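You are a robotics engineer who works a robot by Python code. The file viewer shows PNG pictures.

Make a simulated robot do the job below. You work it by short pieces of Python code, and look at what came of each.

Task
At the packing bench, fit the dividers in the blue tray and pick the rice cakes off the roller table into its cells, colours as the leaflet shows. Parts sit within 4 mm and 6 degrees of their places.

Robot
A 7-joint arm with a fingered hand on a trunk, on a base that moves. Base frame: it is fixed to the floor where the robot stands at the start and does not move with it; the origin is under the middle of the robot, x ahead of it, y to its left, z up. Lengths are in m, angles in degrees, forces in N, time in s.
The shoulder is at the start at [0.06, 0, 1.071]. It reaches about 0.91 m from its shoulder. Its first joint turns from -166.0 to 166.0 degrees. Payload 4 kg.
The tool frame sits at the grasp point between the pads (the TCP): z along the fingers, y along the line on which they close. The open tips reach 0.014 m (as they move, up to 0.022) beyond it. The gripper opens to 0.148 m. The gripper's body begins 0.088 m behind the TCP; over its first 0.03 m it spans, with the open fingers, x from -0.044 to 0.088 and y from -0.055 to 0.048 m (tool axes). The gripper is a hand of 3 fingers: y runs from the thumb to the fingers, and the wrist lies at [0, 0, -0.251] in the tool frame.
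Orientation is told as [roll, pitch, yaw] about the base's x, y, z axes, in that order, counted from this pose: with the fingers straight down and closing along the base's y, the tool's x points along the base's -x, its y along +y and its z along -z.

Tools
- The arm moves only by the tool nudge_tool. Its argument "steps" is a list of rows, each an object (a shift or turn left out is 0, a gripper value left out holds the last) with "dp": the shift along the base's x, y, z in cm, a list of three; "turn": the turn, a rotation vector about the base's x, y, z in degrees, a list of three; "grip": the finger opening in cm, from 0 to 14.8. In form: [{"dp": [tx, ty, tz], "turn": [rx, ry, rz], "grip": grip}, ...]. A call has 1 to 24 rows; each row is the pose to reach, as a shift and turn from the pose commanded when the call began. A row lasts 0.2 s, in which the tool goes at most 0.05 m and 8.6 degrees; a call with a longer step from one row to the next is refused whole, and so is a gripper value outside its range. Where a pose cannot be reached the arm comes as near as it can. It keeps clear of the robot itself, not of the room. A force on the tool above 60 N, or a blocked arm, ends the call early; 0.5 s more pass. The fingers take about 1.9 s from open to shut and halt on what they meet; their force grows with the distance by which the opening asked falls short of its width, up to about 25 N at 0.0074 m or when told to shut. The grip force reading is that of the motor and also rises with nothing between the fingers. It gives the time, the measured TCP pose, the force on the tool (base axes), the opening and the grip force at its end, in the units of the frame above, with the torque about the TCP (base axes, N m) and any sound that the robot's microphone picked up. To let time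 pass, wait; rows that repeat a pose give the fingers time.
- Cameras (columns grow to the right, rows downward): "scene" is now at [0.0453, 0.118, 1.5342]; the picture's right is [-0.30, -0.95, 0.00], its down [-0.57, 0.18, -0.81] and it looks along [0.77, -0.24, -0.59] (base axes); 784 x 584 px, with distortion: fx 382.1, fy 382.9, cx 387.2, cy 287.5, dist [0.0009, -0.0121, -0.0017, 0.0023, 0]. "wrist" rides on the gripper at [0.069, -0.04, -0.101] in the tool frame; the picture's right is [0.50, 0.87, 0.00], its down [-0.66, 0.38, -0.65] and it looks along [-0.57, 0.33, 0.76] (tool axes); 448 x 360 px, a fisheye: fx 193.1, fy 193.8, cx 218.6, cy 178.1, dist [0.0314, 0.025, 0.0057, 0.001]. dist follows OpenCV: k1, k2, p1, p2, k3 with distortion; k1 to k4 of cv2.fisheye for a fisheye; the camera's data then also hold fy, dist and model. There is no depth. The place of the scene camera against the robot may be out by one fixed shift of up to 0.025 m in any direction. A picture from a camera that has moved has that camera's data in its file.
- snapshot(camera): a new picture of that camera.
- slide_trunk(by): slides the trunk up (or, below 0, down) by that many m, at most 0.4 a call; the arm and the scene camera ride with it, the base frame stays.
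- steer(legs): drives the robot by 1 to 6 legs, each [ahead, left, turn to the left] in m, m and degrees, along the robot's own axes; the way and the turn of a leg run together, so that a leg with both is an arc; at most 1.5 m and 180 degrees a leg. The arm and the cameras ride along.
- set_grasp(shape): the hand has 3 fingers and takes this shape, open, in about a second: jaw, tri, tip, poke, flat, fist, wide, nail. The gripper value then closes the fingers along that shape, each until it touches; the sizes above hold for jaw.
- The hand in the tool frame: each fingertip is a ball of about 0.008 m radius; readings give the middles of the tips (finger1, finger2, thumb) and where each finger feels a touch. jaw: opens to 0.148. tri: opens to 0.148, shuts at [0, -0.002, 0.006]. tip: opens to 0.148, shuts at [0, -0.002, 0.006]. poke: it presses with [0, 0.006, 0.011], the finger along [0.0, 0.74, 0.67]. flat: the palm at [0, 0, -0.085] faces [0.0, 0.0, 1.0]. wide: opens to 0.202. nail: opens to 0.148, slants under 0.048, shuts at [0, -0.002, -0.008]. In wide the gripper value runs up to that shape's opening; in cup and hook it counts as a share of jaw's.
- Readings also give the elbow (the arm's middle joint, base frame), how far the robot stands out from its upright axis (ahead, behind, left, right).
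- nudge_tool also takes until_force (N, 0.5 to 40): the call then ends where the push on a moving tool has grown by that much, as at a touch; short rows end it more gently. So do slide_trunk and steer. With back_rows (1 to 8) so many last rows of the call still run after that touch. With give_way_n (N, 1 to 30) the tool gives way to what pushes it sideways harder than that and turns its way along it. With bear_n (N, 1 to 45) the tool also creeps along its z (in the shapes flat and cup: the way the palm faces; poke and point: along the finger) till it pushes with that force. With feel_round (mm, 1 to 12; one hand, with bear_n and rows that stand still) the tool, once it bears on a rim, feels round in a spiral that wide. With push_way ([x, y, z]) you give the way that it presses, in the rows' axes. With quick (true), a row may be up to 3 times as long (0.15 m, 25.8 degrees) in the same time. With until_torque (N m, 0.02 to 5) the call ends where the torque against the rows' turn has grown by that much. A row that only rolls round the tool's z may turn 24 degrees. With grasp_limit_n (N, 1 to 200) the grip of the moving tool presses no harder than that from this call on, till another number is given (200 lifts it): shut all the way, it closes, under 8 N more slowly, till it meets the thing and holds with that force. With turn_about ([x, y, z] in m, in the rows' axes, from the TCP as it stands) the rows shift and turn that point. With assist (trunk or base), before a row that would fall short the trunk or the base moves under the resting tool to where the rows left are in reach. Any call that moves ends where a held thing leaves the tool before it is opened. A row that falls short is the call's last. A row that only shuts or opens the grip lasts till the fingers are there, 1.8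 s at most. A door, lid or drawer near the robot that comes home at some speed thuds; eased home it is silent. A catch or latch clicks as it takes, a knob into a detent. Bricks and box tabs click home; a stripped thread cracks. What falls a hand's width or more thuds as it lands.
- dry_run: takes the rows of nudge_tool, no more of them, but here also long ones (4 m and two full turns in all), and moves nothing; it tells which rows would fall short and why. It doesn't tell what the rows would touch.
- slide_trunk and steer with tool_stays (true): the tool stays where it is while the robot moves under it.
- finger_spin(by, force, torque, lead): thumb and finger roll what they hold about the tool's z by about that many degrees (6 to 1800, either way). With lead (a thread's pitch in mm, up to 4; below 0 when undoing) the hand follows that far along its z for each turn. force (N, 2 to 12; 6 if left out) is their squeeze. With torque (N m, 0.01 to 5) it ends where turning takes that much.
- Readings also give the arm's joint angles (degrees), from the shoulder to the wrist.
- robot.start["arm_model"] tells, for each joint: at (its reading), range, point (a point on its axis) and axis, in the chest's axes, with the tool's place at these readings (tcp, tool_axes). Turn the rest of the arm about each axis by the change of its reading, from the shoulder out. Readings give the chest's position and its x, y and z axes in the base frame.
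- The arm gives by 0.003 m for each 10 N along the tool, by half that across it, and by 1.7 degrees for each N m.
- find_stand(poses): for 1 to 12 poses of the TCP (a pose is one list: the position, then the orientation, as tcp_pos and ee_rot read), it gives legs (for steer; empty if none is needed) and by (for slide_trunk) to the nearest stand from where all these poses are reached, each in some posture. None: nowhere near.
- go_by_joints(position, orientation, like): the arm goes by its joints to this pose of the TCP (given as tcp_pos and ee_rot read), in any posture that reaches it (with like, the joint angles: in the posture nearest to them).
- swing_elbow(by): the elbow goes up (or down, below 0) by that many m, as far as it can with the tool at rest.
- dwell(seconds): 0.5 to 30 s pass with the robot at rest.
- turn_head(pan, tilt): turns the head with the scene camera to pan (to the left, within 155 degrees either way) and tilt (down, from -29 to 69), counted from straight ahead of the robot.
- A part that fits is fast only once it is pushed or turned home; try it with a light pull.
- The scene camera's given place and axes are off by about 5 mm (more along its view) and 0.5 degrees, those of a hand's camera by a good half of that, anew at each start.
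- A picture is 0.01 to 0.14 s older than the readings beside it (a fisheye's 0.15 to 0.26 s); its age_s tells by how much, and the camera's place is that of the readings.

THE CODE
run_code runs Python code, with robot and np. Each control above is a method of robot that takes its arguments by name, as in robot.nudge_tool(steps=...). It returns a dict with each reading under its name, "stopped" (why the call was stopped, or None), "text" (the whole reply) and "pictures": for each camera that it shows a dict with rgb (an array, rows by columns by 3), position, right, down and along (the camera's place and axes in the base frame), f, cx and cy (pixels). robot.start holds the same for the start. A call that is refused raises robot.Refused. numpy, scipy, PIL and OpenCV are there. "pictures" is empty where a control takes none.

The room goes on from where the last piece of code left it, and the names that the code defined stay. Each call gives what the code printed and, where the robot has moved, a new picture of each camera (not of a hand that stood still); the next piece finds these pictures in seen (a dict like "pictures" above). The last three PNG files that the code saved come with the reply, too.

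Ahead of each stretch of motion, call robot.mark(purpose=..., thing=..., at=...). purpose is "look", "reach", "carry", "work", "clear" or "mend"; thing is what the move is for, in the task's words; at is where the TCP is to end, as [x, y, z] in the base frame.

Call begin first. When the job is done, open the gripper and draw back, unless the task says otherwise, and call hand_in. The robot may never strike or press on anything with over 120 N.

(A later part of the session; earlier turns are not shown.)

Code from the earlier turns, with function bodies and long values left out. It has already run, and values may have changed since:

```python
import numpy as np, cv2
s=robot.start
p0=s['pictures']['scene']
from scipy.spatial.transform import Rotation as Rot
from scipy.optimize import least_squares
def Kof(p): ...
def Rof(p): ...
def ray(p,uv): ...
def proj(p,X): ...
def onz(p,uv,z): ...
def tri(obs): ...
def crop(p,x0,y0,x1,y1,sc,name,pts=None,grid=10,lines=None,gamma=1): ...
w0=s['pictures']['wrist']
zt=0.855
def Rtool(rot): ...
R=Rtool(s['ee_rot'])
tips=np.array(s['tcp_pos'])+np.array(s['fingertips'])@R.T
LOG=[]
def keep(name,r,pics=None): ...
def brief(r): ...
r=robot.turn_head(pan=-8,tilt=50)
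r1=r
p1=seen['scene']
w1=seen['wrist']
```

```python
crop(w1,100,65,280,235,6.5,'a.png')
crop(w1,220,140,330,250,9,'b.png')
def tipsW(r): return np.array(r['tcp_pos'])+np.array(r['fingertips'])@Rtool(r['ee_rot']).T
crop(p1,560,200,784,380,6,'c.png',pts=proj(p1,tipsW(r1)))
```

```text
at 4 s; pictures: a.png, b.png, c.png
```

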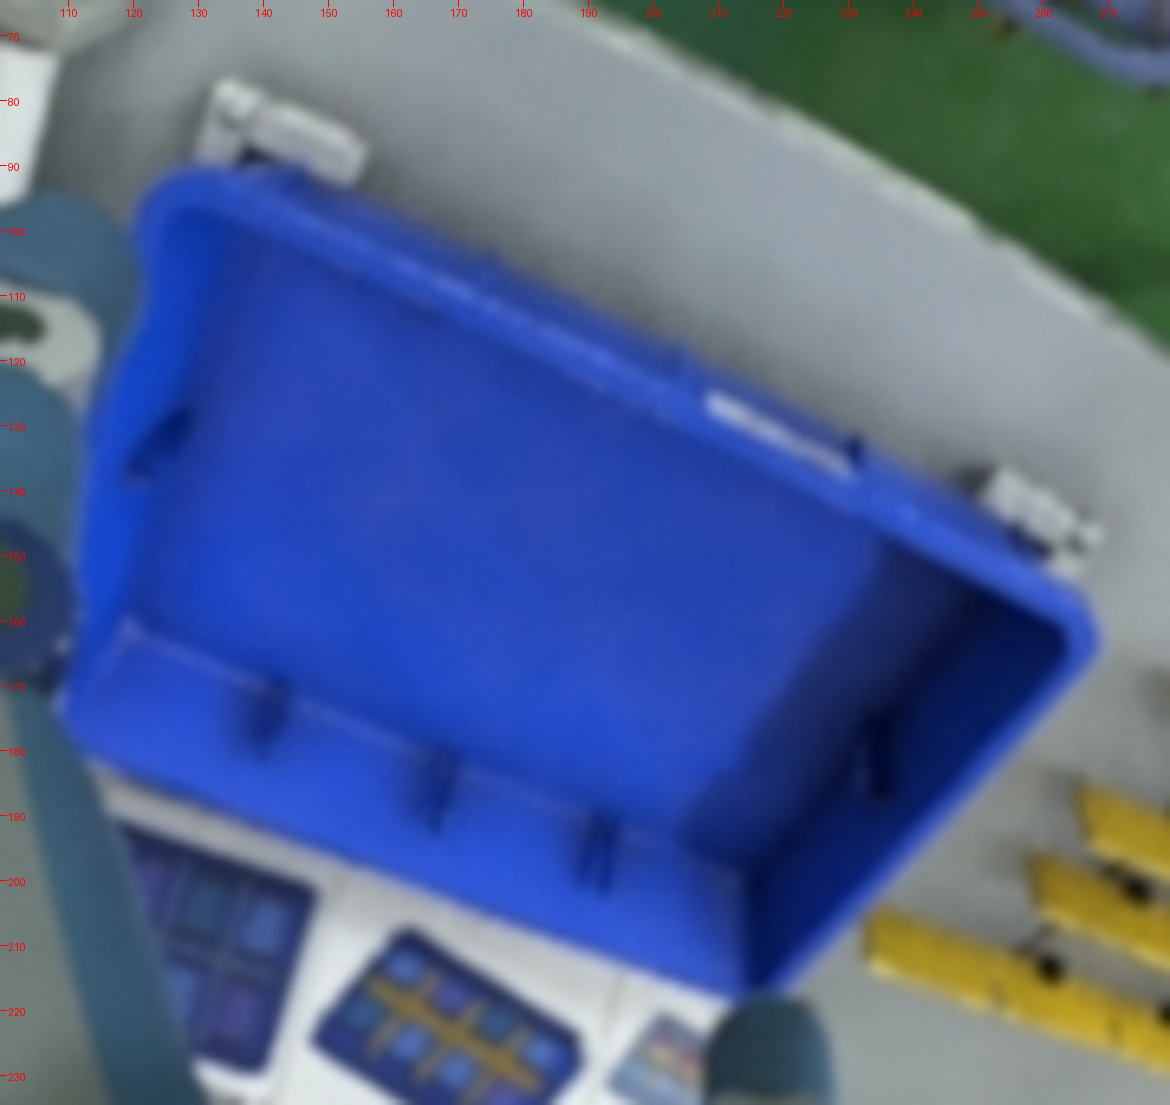

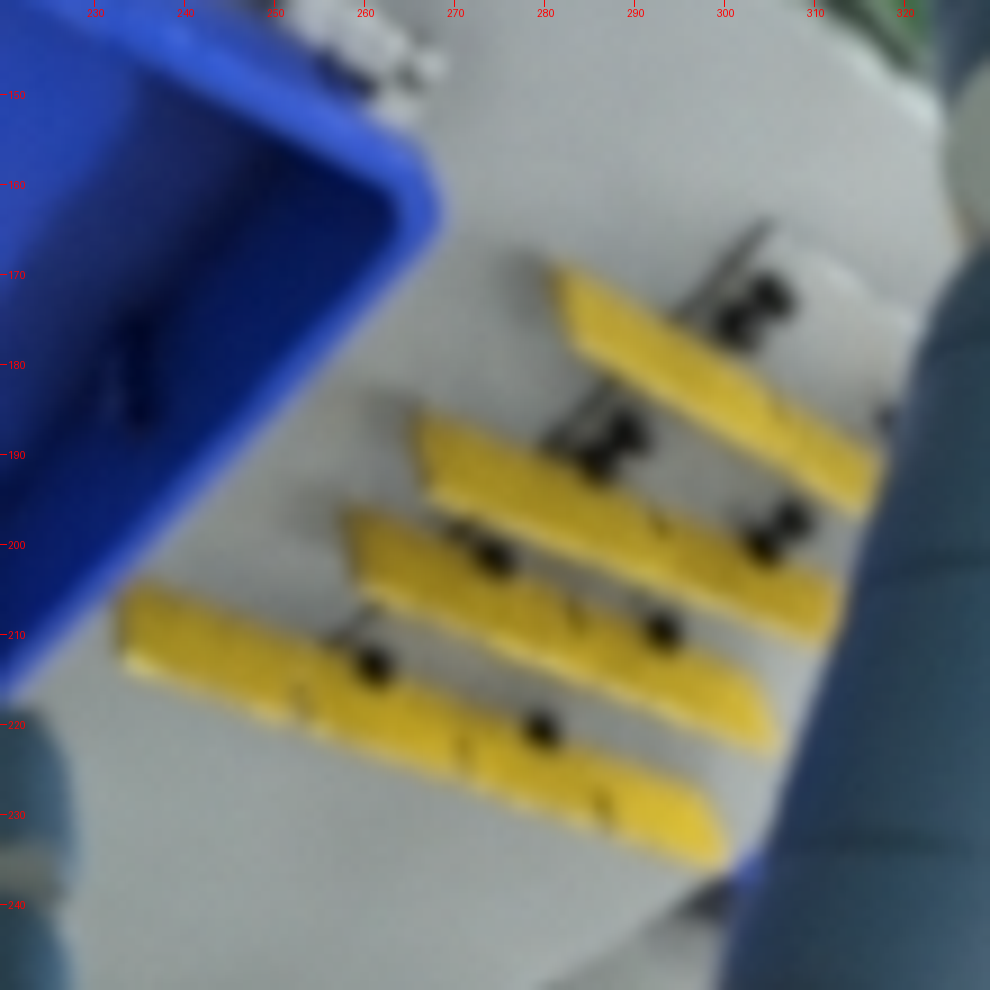

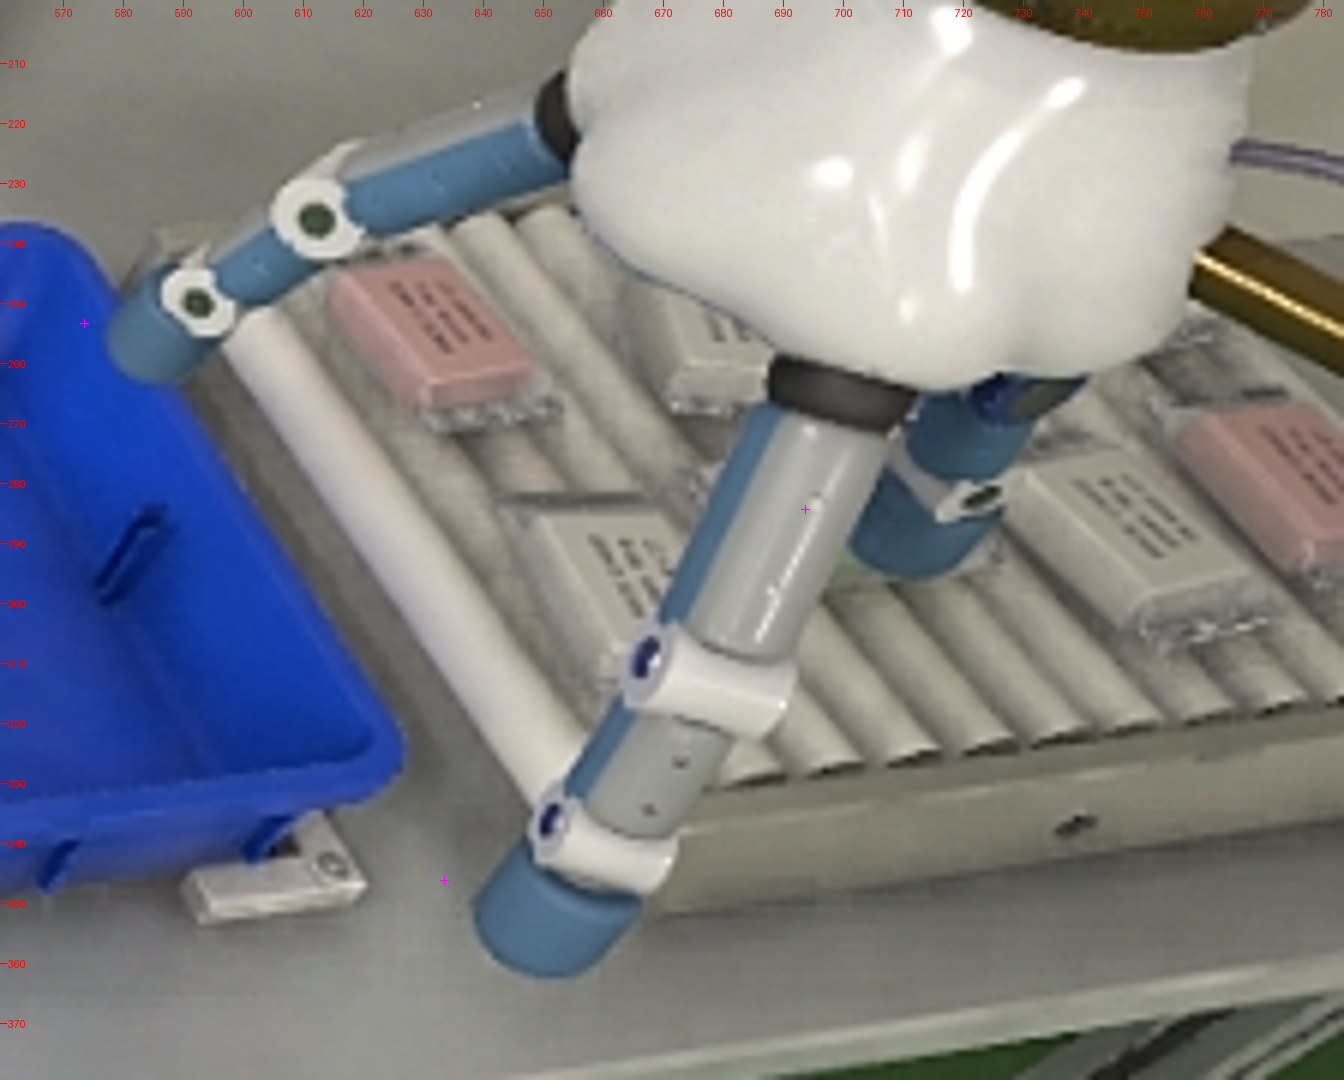

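```python
PIC={'p0':(p0,s),'w0':(w0,s),'p1':(p1,r1),'w1':(w1,r1)}
OBS={'p0':{'LTL':(101.3,346.5),'LTR':(239.3,335),'Ls1':(139,350),'Ls2':(173.5,347),'Ls3':(208,344),
 'd3L':(109.5,368),'d3R':(212.5,358.3),'d3s':(164.5,369.7),'d2L':(100.7,388.5),'d2R':(211,373.2),'d2s':(160.2,387.8),
 'd1L':(90.3,409),'d1R':(203.5,400.8),'d1s':(150.7,412.3),'plFL':(109,444),'plFR':(172.5,437.5),'scFL':(245.2,420.3),'scFR':(411.8,402.8),
 'label':(310.3,399.2),'lfTL':(220.8,209.5),'lfTR':(382,195.5),'lfBL':(238.7,325),'lfBR':(393.5,304.2),'hl':(389,330),'rsM':(527.2,397.5),'rsL':(452.2,406),'pink':(442.7,321.5),'pink2':(568.7,344.3),'white':(456.8,357),'green':(494,347.5)},
'p1':{'LTL':(255.7,286.5),'LTR':(404,270.7),'Ls1':(295,289.3),'Ls2':(332,285.7),'Ls3':(368.3,281.7),
 'd3L':(277.5,310.7),'d3R':(386.5,298.3),'d3s':(333.8,311.7),'d2L':(280,334.5),'d2R':(393.5,316),'d2s':(339,332),
 'd1L':(280,358.3),'d1R':(400.5,347.2),'d1s':(341.8,359.7),'plFL':(306.8,394),'plFR':(372,385.5),'scFL':(444.8,366),'scFR':(615,343.3),
 'label':(522,344.8),'lfTL':(370.5,120.3),'lfTR':(552.5,99.5),'lfBL':(386,257),'lfBR':(547.5,230.5),'hl':(557,262),'rsM':(739,337),'pink':(632.3,252)},
'w1':{'scFL':(264.8,147.8),'scFR':(135.3,82.3),'label':(219.5,131.3),'hl':(119.5,161.5),'LTR':(233,214),'LTL':(301,237),'d3R':(259.3,205.5),'d3L':(306.5,223.8),'d2R':(267,195),'d1R':(283,178.3)},
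'w0':{'pink':(148.5,208),'white':(167.5,186.5),'green':(133,171),'pink2':(74,133),'label':(265.5,219.3),'rsM':(141,122.5),'rsL':(196,158.5),'lfBR':(156,227.3)}}
TIPS={'p0':[(597.5,446),(520,351),(636.5,368.5)],'p1':[(651,353),(585,256),(712,287.5)]}
def cam(name,c,e=None):
    p,r=PIC[name]; return camc(p,r,c,e)
def camc(p,r,c,e=None):
    q=dict(p); R=Rof(p)
    if p['model']=='radial':
        C=np.array(r['chest axes']); h=np.radians(r['robot x, y, heading'][2]); Rz=Rot.from_euler('z',h).as_matrix()
        pos=p['position']+Rz@c[0:3]+R.T@c[3:6]; R=Rot.from_rotvec(c[6:9]).as_matrix()@R
    else:
        pos=p['position']+R.T@c[9:12]; R=Rot.from_rotvec(c[12:15]).as_matrix()@R
    if e is not None:
        pos=pos+e[:3]; R=Rot.from_rotvec(e[3:]).as_matrix()@R
    q['position']=pos; q['right'],q['down'],q['along']=R
    return q
csig=np.r_[[.014]*3,.004,.004,.007,[np.radians(.5)]*3,.0025,.0025,.004,[np.radians(.3)]*3]
esig=np.r_[[.0005]*3,[np.radians(.06)]*3]
def BA(c0=None,verbose=True):
    names=sorted({k for o in OBS.values() for k in o if sum(k in oo for oo in OBS.values())>1}); pn=list(OBS)
    c0=np.zeros(15) if c0 is None else c0
    X0=np.array([tri([(cam(n,c0),OBS[n][k]) for n in pn if k in OBS[n]])[0] for k in names])
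    def res(v,det=False):
        c=v[:15]; E=v[15:15+6*len(pn)].reshape(-1,6); X=v[15+6*len(pn):].reshape(-1,3); out=[c/csig,(E/esig).ravel()]; D={}
        for i,n in enumerate(pn):
            q=cam(n,c,E[i]); ks=[k for k in OBS[n] if k in names]
            d=proj(q,X[[names.index(k) for k in ks]])-np.array([OBS[n][k] for k in ks]); out.append(d.ravel()/.5); D[n]=dict(zip(ks,np.round(d,1).tolist()))
            if n in TIPS:
                d=proj(q,tipsW(PIC[n][1]))-np.array(TIPS[n]); out.append(d.ravel()/2); D[n]['tips']=np.round(d,1).tolist()
        return D if det else np.concatenate(out)
    sol=least_squares(res,np.r_[c0,np.zeros(6*len(pn)),X0.ravel()],loss='soft_l1',x_scale='jac')
    v=sol.x
    if verbose:
        print('scene shift',v[:3],v[3:6],np.degrees(v[6:9]),'wrist',v[9:12],np.degrees(v[12:15]))
        for n,d in res(v,True).items(): print(n,d)
    return v[:15],dict(zip(names,v[15+6*len(pn):].reshape(-1,3)))
CAL,PT=BA()
for k in PT: print(k,PT[k])
```

```text
scene shift [ 0.0112  0.0044 -0.0038] [-0.0022  0.002   0.0067] [-0.0974  0.0009 -0.1058] wrist [-0.004   0.0027 -0.0005] [ 0.0914  0.0346 -0.0252]
p0 {'LTL': [-0.0, 0.0], 'LTR': [0.0, -0.1], 'Ls1': [-0.0, 0.1], 'Ls2': [-0.1, 0.3], 'Ls3': [-0.1, 0.4], 'd3L': [0.1, -0.2], 'd3R': [-0.2, -0.1], 'd3s': [-0.0, 0.2], 'd2L': [0.1, -0.4], 'd2R': [-0.1, 0.2], 'd2s': [-0.0, 0.0], 'd1L': [0.1, -0.3], 'd1R': [0.1, -0.1], 'd1s': [0.0, -0.0], 'plFL': [0.0, -0.1], 'plFR': [0.0, -0.0], 'scFL': [0.4, 0.1], 'scFR': [-0.1, -0.1], 'label': [-0.1, 0.0], 'lfTL': [-0.0, 0.2], 'lfTR': [-0.0, 0.0], 'lfBL': [0.0, -0.1], 'lfBR': [-0.0, -0.3], 'hl': [-0.1, 0.2], 'rsM': [0.2, 0.1], 'rsL': [-0.0, -0.2], 'pink': [0.0, -0.1], 'pink2': [0.0, -0.2], 'white': [0.0, 0.1], 'green': [-0.0, 0.8], 'tips': [[-0.2, -1.1], [0.3, 0.5],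 [-0.8, 0.9]]}
p1 {'LTL': [0.0, 0.1], 'LTR': [-0.0, -0.1], 'Ls1': [0.0, -0.1], 'Ls2': [0.0, -0.3], 'Ls3': [0.0, -0.4], 'd3L': [-0.0, 0.5], 'd3R': [0.1, 0.0], 'd3s': [0.0, -0.2], 'd2L': [-0.1, 0.4], 'd2R': [0.0, -0.1], 'd2s': [0.0, -0.0], 'd1L': [-0.1, 0.3], 'd1R': [-0.1, -0.1], 'd1s': [-0.0, 0.0], 'plFL': [-0.0, 0.1], 'plFR': [-0.0, 0.0], 'scFL': [-0.0, 0.1], 'scFR': [0.1, 0.5], 'label': [-0.0, -0.0], 'lfTL': [0.0, -0.1], 'lfTR': [0.0, -0.0], 'lfBL': [-0.0, 0.1], 'lfBR': [0.0, -0.2], 'hl': [0.0, -0.4], 'rsM': [-0.1, -0.2], 'pink': [-0.0, 1.1], 'tips': [[0.6, -0.9], [1.3, -0.7], [-0.7, -0.2]]}
w1 {'scFL': [0.2, 0.5], 'scFR': [-0.2, 0.3], 'label': [-0.4, 0.0], 'hl': [-0.0, -0.3], 'LTR': [0.1, -0.2], 'LTL': [-0.1, 0.2], 'd3R': [-0.1, -0.2], 'd3L': [-0.1, 0.2], 'd2R': [-0.0, 0.0], 'd1R': [0.2, -0.4]}
w0 {'pink': [-0.5, 0.7], 'white': [-0.1, 0.1], 'green': [-0.3, 0.6], 'pink2': [0.1, -0.2], 'label': [0.3, -0.0], 'rsM': [0.2, -0.0], 'rsL': [0.1, -0.3], 'lfBR': [0.4, -1.2]}
LTL [0.8601 0.5692 0.8953]
LTR [0.8062 0.2612 0.8945]
Ls1 [0.8452 0.4934 0.8754]
Ls2 [0.8307 0.4159 0.8755]
Ls3 [0.8187 0.3382 0.8737]
d1L [0.6768 0.5457 0.8915]
d1R [0.6315 0.3313 0.8914]
d1s [0.6521 0.4391 0.87  ]
d2L [0.7263 0.5383 0.8934]
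d2R [0.7017 0.3206 0.8923]
d2s [0.7128 0.4296 0.8712]
d3L [0.7838 0.5351 0.8931]
d3R [0.7474 0.32   0.8926]
d3s [0.7643 0.4279 0.8718]
green [ 0.5649 -0.2814  0.9174]
hl [ 0.7523 -0.0977  0.8579]
label [0.5585 0.126  0.9072]
lfBL [0.8978 0.2721 0.8512]
lfBR [ 0.8596 -0.1456  0.8504]
lfTL [1.0439 0.2577 1.1121]
lfTR [ 1.0066 -0.1588  1.1116]
pink [ 0.6773 -0.2084  0.9211]
pink2 [ 0.5285 -0.4495  0.9142]
plFL [0.616  0.5153 0.8488]
plFR [0.5954 0.3983 0.8482]
rsL [ 0.4874 -0.1492  0.867 ]
rsM [ 0.4573 -0.306   0.8694]
scFL [0.5862 0.2583 0.8568]
scFR [ 0.5258 -0.0757  0.8576]
white [ 0.5595 -0.1878  0.9248]
at 4 s; pictures: none, as the robot has not moved
```

```python
def Ryaw(y): return Rtool([0,0,y])
CMD={'p':np.array([0.459,0.0941,1.1589]),'R':Rtool([0.0,0,-10.05]),'g':14.8}
def mkrows(wps,vmax=0.04,wmax=7.5,ease=True,n=None):
    # wps: list of (pos, R or yaw, grip cm or None); smooth path from the commanded pose
    P=[CMD['p']]+[np.array(w[0],float) for w in wps]
    Rs=[CMD['R']]+[(Ryaw(w[1]) if np.isscalar(w[1]) else w[1]) for w in wps]
    G=[CMD['g']]
    for w in wps: G.append(G[-1] if len(w)<3 or w[2] is None else w[2])
    rv=[np.zeros(3)]
    for a,b in zip(Rs[:-1],Rs[1:]): rv.append(Rot.from_matrix(b@a.T).as_rotvec())
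    cost=[max(np.linalg.norm(P[i+1]-P[i])/vmax,np.degrees(np.linalg.norm(rv[i+1]))/wmax,1e-6) for i in range(len(wps))]
    T=np.r_[0,np.cumsum(cost)]
    N=n or int(np.ceil(T[-1]+(1 if ease and T[-1]>2 else 0)-1e-6)); N=max(N,1)
    w=np.ones(N)
    if ease and N>3: w[0]=w[-1]=0.5
    ts=np.cumsum(w)/w.sum()*T[-1]
    rows=[]
    for t in ts:
        i=min(np.searchsorted(T,t-1e-9)-1,len(wps)-1); i=max(i,0); u=(t-T[i])/(T[i+1]-T[i])
        p=P[i]+u*(P[i+1]-P[i]); R=Rot.from_rotvec(rv[i+1]*u).as_matrix()@Rs[i]
        row={'dp':[round(float(x),3) for x in (p-CMD['p'])*100],'turn':[round(float(x),3) for x in np.degrees(Rot.from_matrix(R@CMD['R'].T).as_rotvec())]}
        if G[i+1]!=G[0] or G[i]!=G[0]: row['grip']=round(float(G[i]+u*(G[i+1]-G[i])),2)
        rows.append(row)
    return rows,P[-1],Rs[-1],G[-1]
def go(wps,vmax=0.04,wmax=7.5,ease=True,n=None,extra=None,show=True,**kw):
    rows,p,R,g=mkrows(wps,vmax,wmax,ease,n)
    if extra: rows=rows+[dict(rows[-1],**e) for e in extra]; g=rows[-1].get('grip',g)
    r=robot.nudge_tool(steps=rows,**kw)
    if r['stopped']: CMD.update(p=np.array(r['tcp_pos']),R=Rtool(r['ee_rot']),g=g)
    else: CMD.update(p=p,R=R,g=g)
    if show: print(r['text']); print('cmd',CMD['p'],'err mm',np.round((np.array(r['tcp_pos'])-CMD['p'])*1000,1))
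    return r
for wps in ([([0.66,0.27,1.06],-70,6),([0.833,0.415,0.96],-100,4),([0.833,0.415,0.887],-100,4)],
            [([0.66,0.27,1.06],-70,6),([0.66,0.07,0.887],-100,4)],
            [([0.66,0.27,1.06],-70,6),([0.655,0.44,0.887],-100,4)]):
    rows,*_=mkrows(wps); print(len(rows)); print(robot.dry_run(steps=rows)['text'])
```

```text
17
every row is in reach
fingertips at the last pose, as now bent (base frame): [[0.886, 0.477, 0.882], [0.861, 0.338, 0.882], [0.752, 0.429, 0.882]]
16
every row is in reach
fingertips at the last pose, as now bent (base frame): [[0.713, 0.132, 0.882], [0.688, -0.007, 0.882], [0.579, 0.084, 0.882]]
16
every row is in reach
fingertips at the last pose, as now bent (base frame): [[0.708, 0.502, 0.882], [0.683, 0.363, 0.882], [0.574, 0.454, 0.882]]
at 4 s; pictures: scene, wrist
```

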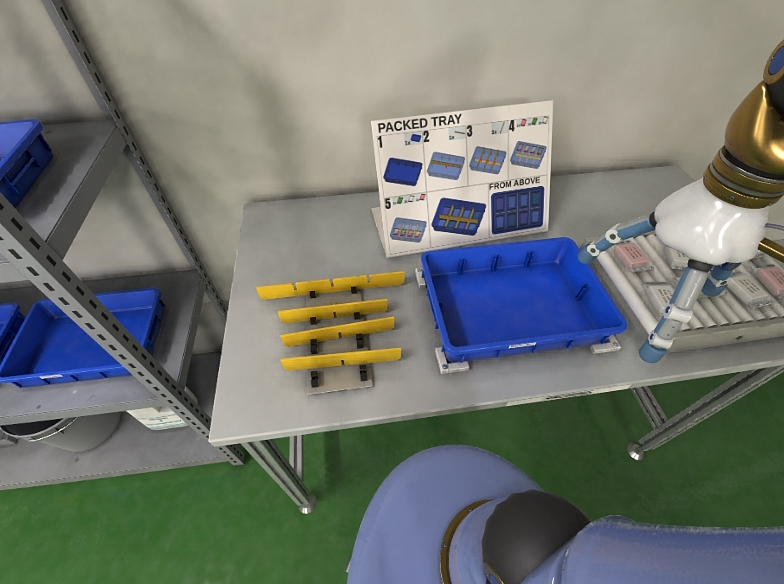

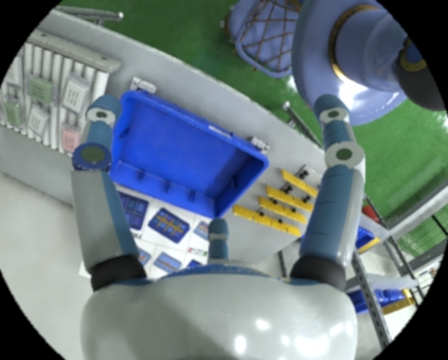

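```python
robot.mark(purpose='reach',thing='long divider',at=[0.833,0.415,0.887])
r2=go([([0.645,0.225,1.03],-65,11)])
print(r2['pictures'].keys())
```

```text
time_s: 6.0
tcp_pos: [0.6462, 0.2243, 1.0299]
ee_rot: [-0.1, -0.1, -65.0]
force: [-0.3, -0.3, 0.3]
torque: [0.02, -0.02, 0.02]
width: 0.1064
grip_force: 0.0
shape: jaw
fingertips: [[0.053, 0.0306, 0.0057], [-0.0542, 0.0305, 0.006], [0.0, -0.0633, 0.0062]]
joint angles: [-25.2, 9.3, -33.4, 110.0, 5.7, 62.4, -45.6]
elbow: [0.363, 0.3263, 1.3996]
joints allow a turn about the tool's z of: [270.0, -130.0]
trunk travel left (down, up): [-0.506, 0.084]
robot x, y, heading: [0.2159, 0.338, -10.1]
stands out: [0.522, 0.347, 0.326, 0.324]
chest position: [0.2147, 0.337, 1.0711]
chest axes: [[0.9845, -0.1756, -0.0002], [0.1756, 0.9845, -0.0002], [0.0002, 0.0001, 1.0]]
head pan, tilt: [-8.1, 50.0]
cmd [0.645 0.225 1.03 ] err mm [ 1.2 -0.7 -0.1]
dict_keys([])
at 6 s; pictures: scene, wrist
```

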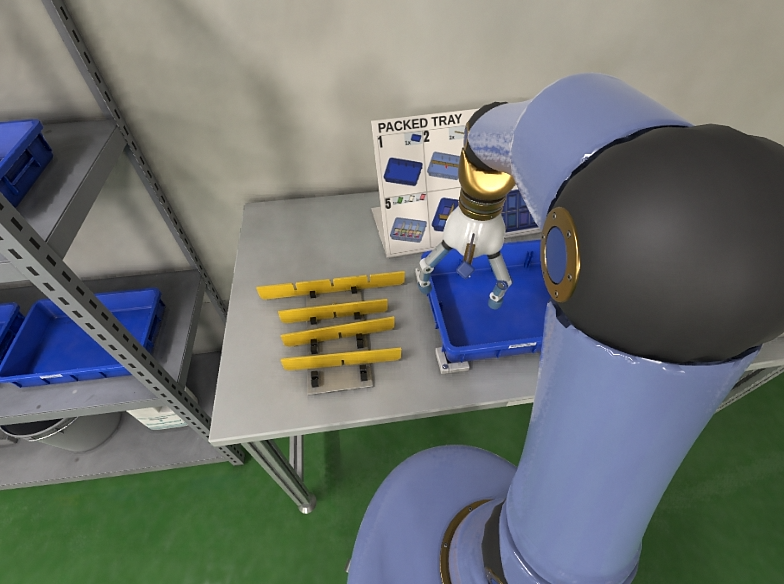

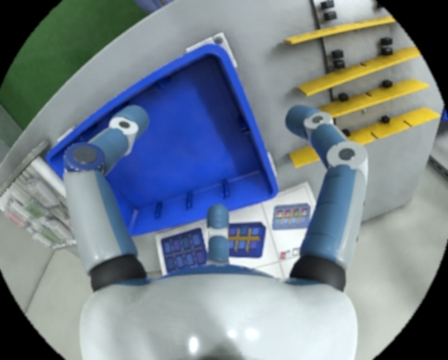

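```python
p2=seen['scene']; w2=seen['wrist']; PIC['p2']=(p2,r2); PIC['w2']=(w2,r2)
q=cam('w2',CAL); ks=list(PT)
crop(w2,270,0,448,180,6.5,'a.png',pts=proj(q,[PT[k] for k in ks]))
crop(w2,100,20,300,250,5,'b.png',pts=proj(q,[PT[k] for k in ks]),gamma=0.7)
crop(p2,405,195,525,325,8,'c.png',pts=proj(cam('p2',CAL),tipsW(r2)))
print({k:np.round(proj(q,PT[k])[0],1).tolist() for k in ks})
```

```text
{'LTL': [441.8, 116.5], 'LTR': [295.0, 170.1], 'Ls1': [404.7, 121.8], 'Ls2': [370.9, 133.7], 'Ls3': [332.4, 147.6], 'd1L': [431.0, 14.4], 'd1R': [289.9, 45.0], 'd1s': [358.2, 23.6], 'd2L': [431.0, 50.7], 'd2R': [305.6, 97.7], 'd2s': [364.6, 67.0], 'd3L': [429.8, 86.0], 'd3R': [316.1, 124.7], 'd3s': [370.3, 97.4], 'green': [36.9, 212.7], 'hl': [135.8, 213.3], 'label': [117.0, 98.1], 'lfBL': [307.6, 183.1], 'lfBR': [156.2, 237.0], 'lfTL': [351.6, 321.9], 'lfTR': [179.5, 341.6], 'pink': [81.2, 230.8], 'pink2': [18.1, 222.2], 'plFL': [383.0, -20.9], 'plFR': [309.2, -3.4], 'rsL': [35.2, 154.1], 'rsM': [13.5, 177.9], 'scFL': [216.2, 43.4], 'scFR': [61.6, 145.0], 'white': [41.3, 200.3]}
at 6 s; pictures: a.png, b.png, c.png
```

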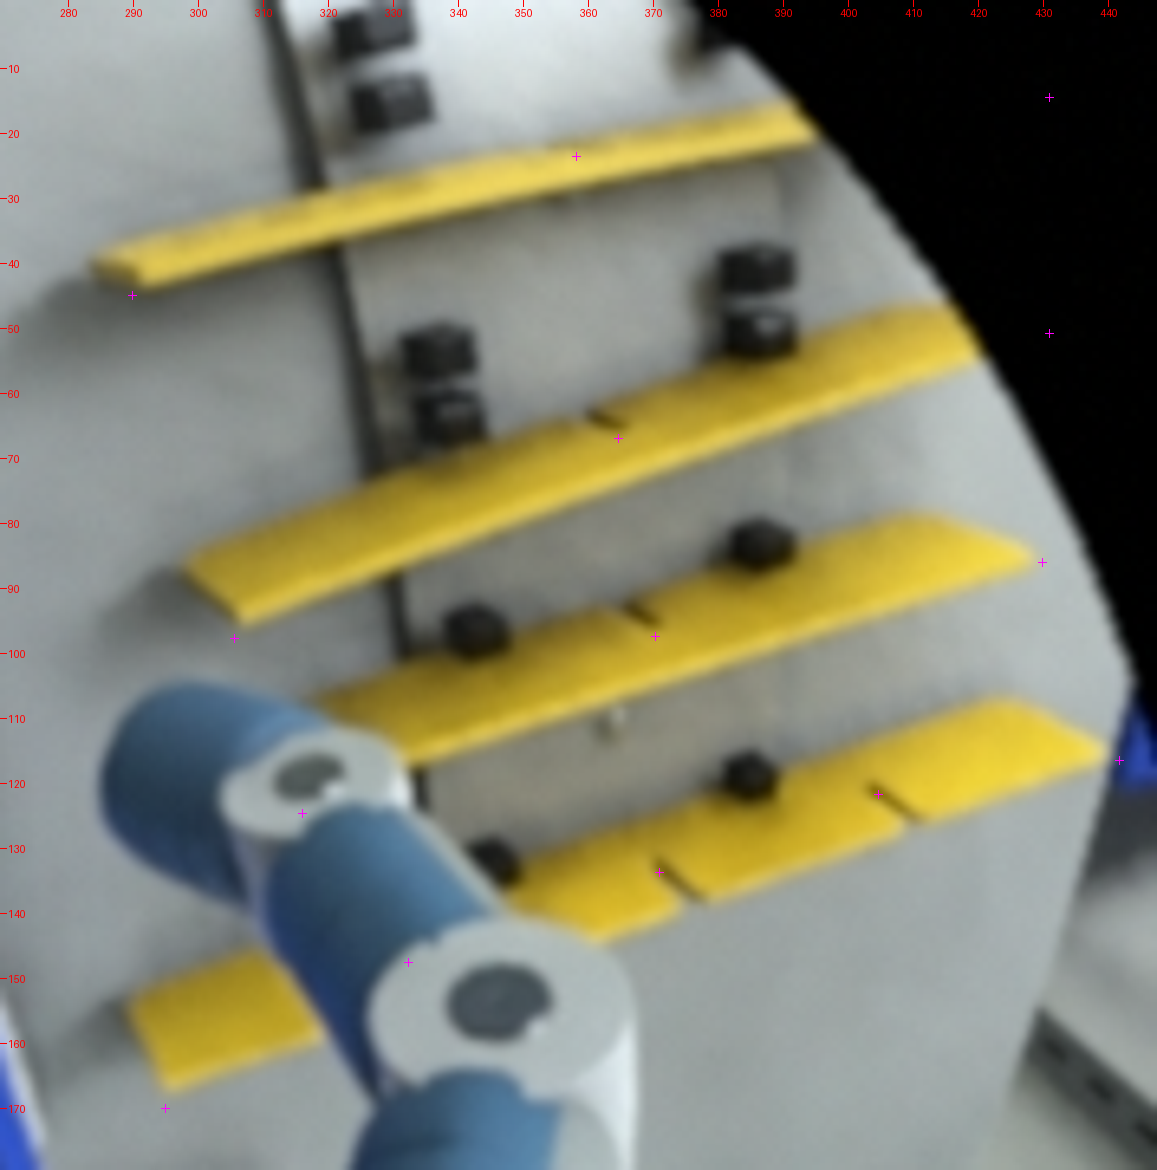

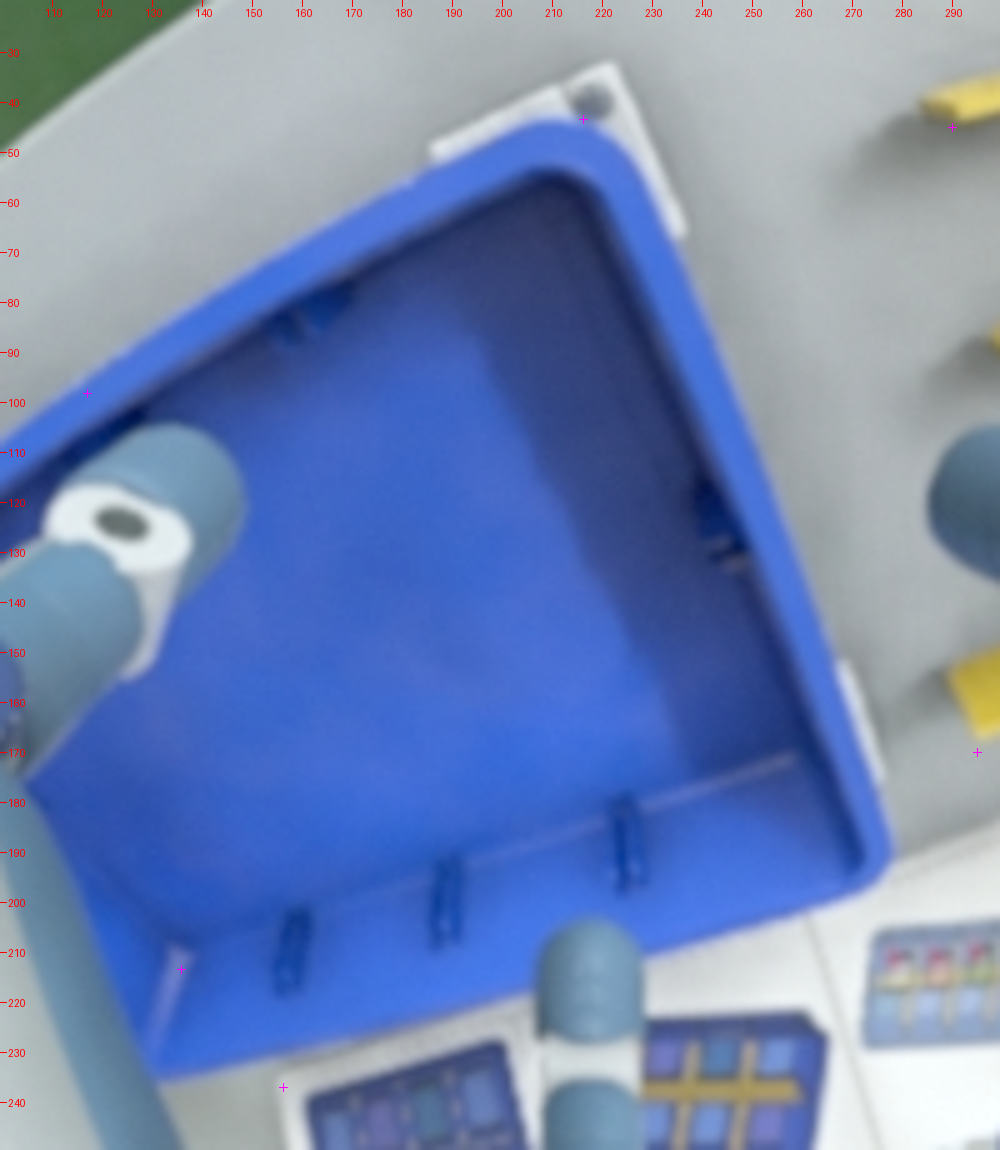

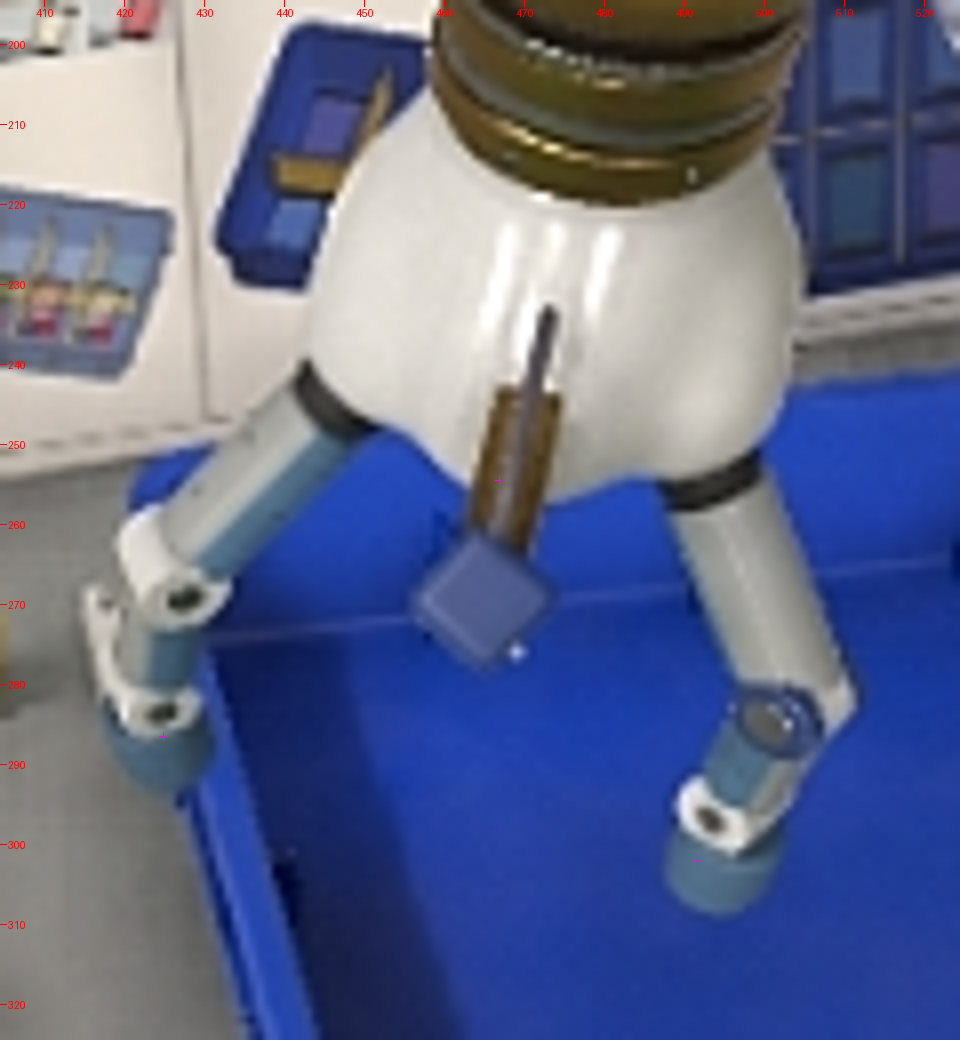

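```python
OBS['w2']={'LTL':(440.3,115.3),'LTR':(295,167.8),'Ls1':(403.3,120.5),'Ls2':(370.5,132.3),'d1R':(291.3,43.8),'d2R':(306.5,95.8),'d2s':(365.8,65.2),'d3s':(370.8,95.6),'d3L':(428.5,85),'scFL':(217.7,40),'lfBR':(155,234.3)}
OBS['p2']={k:v for k,v in OBS['p1'].items() if k[0] in 'Ldp' and k!='pink' or k in('scFL','label','lfTL','lfBL')}
TIPS['p2']=[(424.3,287),None,(494,302.7)]
TIPS['w2']=[(299.5,119.5),(217.5,214),(133.3,119.5)]
for n in('p0','p1','w1'): OBS[n].pop('hl',None)
def BA(c0=None,verbose=True):
    names=sorted({k for o in OBS.values() for k in o if sum(k in oo for oo in OBS.values())>1}); pn=list(OBS)
    c0=np.zeros(15) if c0 is None else c0
    X0=np.array([tri([(cam(n,c0),OBS[n][k]) for n in pn if k in OBS[n]])[0] for k in names])
    def res(v,det=False):
        c=v[:15]; E=v[15:15+6*len(pn)].reshape(-1,6); X=v[15+6*len(pn):].reshape(-1,3); out=[c/csig,(E/esig).ravel()]; D={}
        for i,n in enumerate(pn):
            q=cam(n,c,E[i]); ks=[k for k in OBS[n] if k in names]
            d=proj(q,X[[names.index(k) for k in ks]])-np.array([OBS[n][k] for k in ks]); out.append(d.ravel()/.5); D[n]=dict(zip(ks,np.round(d,1).tolist()))
            if n in TIPS:
                ii=[j for j in range(3) if TIPS[n][j] is not None]
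                d=proj(q,tipsW(PIC[n][1])[ii])-np.array([TIPS[n][j] for j in ii]); out.append(d.ravel()/1.5); D[n]['tips']=np.round(d,1).tolist()
        return D if det else np.concatenate(out)
    sol=least_squares(res,np.r_[c0,np.zeros(6*len(pn)),X0.ravel()],loss='soft_l1',x_scale='jac')
    v=sol.x
    if verbose:
        print('scene shift',v[:3],v[3:6],np.degrees(v[6:9]),'wrist',v[9:12],np.degrees(v[12:15]))
        for n,d in res(v,True).items(): print(n,{k:x for k,x in d.items() if k=='tips' or np.abs(x).max()>.55})
        print('E mm',np.round(v[15:15+6*len(pn)].reshape(-1,6)[:,:3]*1000,1).tolist())
    return v[:15],dict(zip(names,v[15+6*len(pn):].reshape(-1,3)))
CAL,PT=BA(CAL)
for k in PT: print(k,PT[k])
```

```text
scene shift [0.009  0.0099 0.0038] [-0.0028  0.001   0.0084] [ 0.174  -0.0521 -0.1802] wrist [-0.0017  0.0049 -0.0032] [ 0.0671 -0.1879 -0.0367]
p0 {'Ls3': [-0.1, 0.6], 'd2L': [0.1, -0.6], 'green': [-0.0, 0.7], 'tips': [[0.3, -1.4], [1.6, 1.3], [-1.0, 1.4]]}
p1 {'pink': [-0.0, 1.1], 'tips': [[1.9, -0.7], [3.2, 0.4], [-0.4, 0.5]]}
w1 {'scFL': [0.7, 0.7], 'LTL': [-0.7, -0.0], 'd3L': [-0.7, 0.1]}
w0 {'pink': [-0.6, 0.6], 'lfBR': [0.3, -1.5]}
w2 {'lfBR': [0.3, 1.1], 'tips': [[1.6, 1.3], [0.5, 0.1], [1.3, -0.7]]}
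p2 {'tips': [[3.7, -0.1], [0.2, -0.4]]}
E mm [[0.1, -0.2, -0.1], [-0.0, 0.1, 0.1], [0.2, -0.1, -0.1], [-0.2, 0.0, -0.1], [-0.0, -0.0, 0.3], [-0.0, 0.1, 0.0]]
LTL [0.8634 0.5763 0.8946]
LTR [0.8069 0.2662 0.8953]
Ls1 [0.8489 0.5    0.8735]
Ls2 [0.833  0.4219 0.875 ]
Ls3 [0.8199 0.3438 0.8737]
d1L [0.6781 0.5526 0.8928]
d1R [0.6326 0.3371 0.8919]
d1s [0.6526 0.4455 0.8714]
d2L [0.7279 0.5451 0.8946]
d2R [0.7025 0.3263 0.8933]
d2s [0.7128 0.4359 0.8737]
d3L [0.7865 0.542  0.8928]
d3R [0.7481 0.3255 0.8937]
d3s [0.7646 0.4341 0.8735]
green [ 0.5628 -0.278   0.9199]
label [0.5579 0.1307 0.9089]
lfBL [0.8995 0.277  0.8511]
lfBR [ 0.8582 -0.142   0.8506]
lfTL [1.0473 0.2619 1.1128]
lfTR [ 1.0083 -0.1564  1.1121]
pink [ 0.6764 -0.2051  0.9224]
pink2 [ 0.524  -0.4443  0.9193]
plFL [0.6164 0.5222 0.8502]
plFR [0.5953 0.4046 0.8498]
rsL [ 0.4857 -0.1455  0.8687]
rsM [ 0.4552 -0.3028  0.8712]
scFL [0.5854 0.2643 0.859 ]
scFR [ 0.5249 -0.0723  0.8586]
white [ 0.558  -0.1843  0.9268]
at 6 s; pictures: none, as the robot has not moved
```

```python
def ax(yaw):  # unit vectors of tool x and y in the plane
    R=Ryaw(yaw); return R[:,0],R[:,1]
Lc=(PT['LTL']+PT['LTR'])/2; d=PT['LTL']-PT['LTR']; Ly=np.degrees(np.arctan2(d[1],d[0]))-180
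print(Lc,Ly)
tx,ty=ax(Ly)
g=Lc+0.0032*ty
r3=go([([0.79,0.385,0.985],-95,5),([g[0],g[1],0.935],Ly,4)])
```

```text
[0.8352 0.4213 0.8949] -100.32714465051168
time_s: 8.4
tcp_pos: [0.8376, 0.4203, 0.9349]
ee_rot: [-0.2, 0.0, -100.6]
force: [-0.2, -0.1, 0.6]
torque: [0.01, 0.04, 0.0]
width: 0.0389
grip_force: 0.0
shape: jaw
fingertips: [[0.0213, 0.0119, 0.0035], [-0.021, 0.0127, 0.0052], [-0.0004, -0.0264, 0.0049]]
joint angles: [-35.4, 47.4, -28.3, 69.7, 22.1, 68.3, 7.1]
elbow: [0.5234, 0.426, 1.2753]
joints allow a turn about the tool's z of: [180.0, -210.0]
trunk travel left (down, up): [-0.506, 0.084]
robot x, y, heading: [0.2159, 0.338, -10.1]
stands out: [0.647, 0.347, 0.326, 0.324]
chest position: [0.2145, 0.337, 1.0707]
chest axes: [[0.9845, -0.1756, 0.0], [0.1756, 0.9845, -0.0001], [0.0, 0.0001, 1.0]]
head pan, tilt: [-8.1, 49.9]
cmd [0.8383 0.4207 0.935 ] err mm [-0.7 -0.4 -0.1]
at 8 s; pictures: scene, wrist
```

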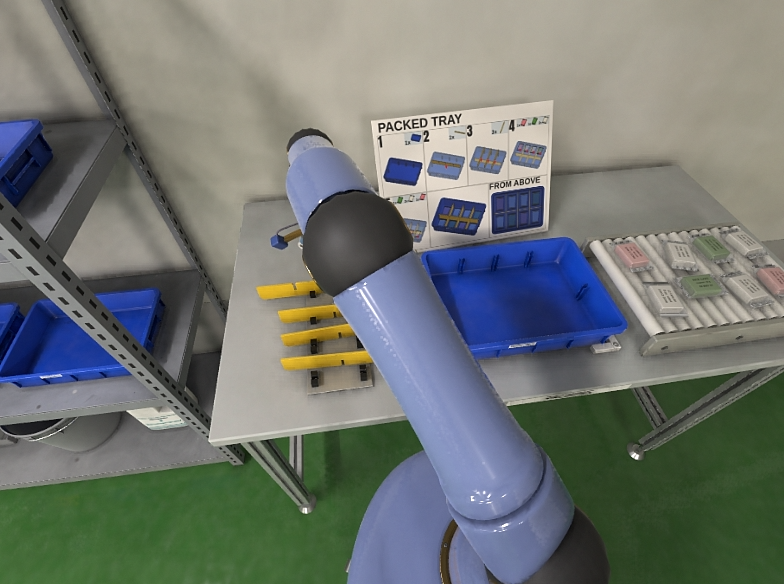

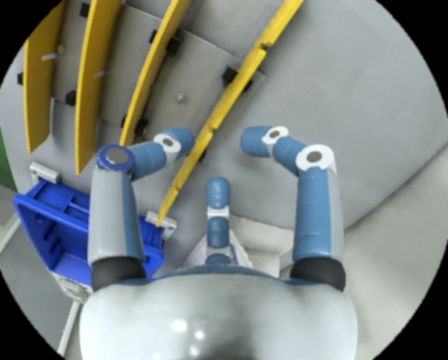

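```python
p3=seen['scene']; w3=seen['wrist']; PIC['p3']=(p3,r3); PIC['w3']=(w3,r3)
q=cam('w3',CAL); ks=list(PT)
crop(w3,130,0,320,240,5,'a.png',pts=proj(q,np.r_[[PT[k] for k in ks],tipsW(r3)]))
crop(w3,10,0,200,240,5,'b.png',pts=proj(q,[PT[k] for k in ks]))
crop(p3,575,215,784,365,6.5,'c.png',pts=proj(cam('p3',CAL),[PT[k] for k in ks]))
print({k:np.round(proj(q,PT[k])[0],1).tolist() for k in ks}); print(proj(q,tipsW(r3)))
```

```text
{'LTL': [334.5, -39.3], 'LTR': [159.2, 225.8], 'Ls1': [264.9, 46.0], 'Ls2': [214.4, 120.7], 'Ls3': [182.0, 176.6], 'd1L': [58.9, -84.8], 'd1R': [34.6, 150.9], 'd1s': [46.3, 55.0], 'd2L': [120.6, -68.7], 'd2R': [82.0, 172.8], 'd2s': [95.6, 74.3], 'd3L': [206.6, -43.6], 'd3R': [116.6, 183.6], 'd3s': [146.4, 87.6], 'green': [79.5, 293.4], 'label': [33.1, 233.3], 'lfBL': [225.2, 211.3], 'lfBR': [165.6, 285.0], 'lfTL': [332.7, 392.6], 'lfTR': [207.2, 374.6], 'pink': [106.2, 298.3], 'pink2': [80.7, 300.0], 'plFL': [34.1, -29.8], 'plFR': [25.8, 80.7], 'rsL': [54.1, 260.3], 'rsM': [60.2, 274.5], 'scFL': [37.0, 169.3], 'scFR': [59.1, 251.4], 'white': [70.3, 287.8]}
[[249.9358 142.6188]
 [218.963  182.3766]
 [184.0529 141.1003]]
at 8 s; pictures: a.png, b.png, c.png
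```

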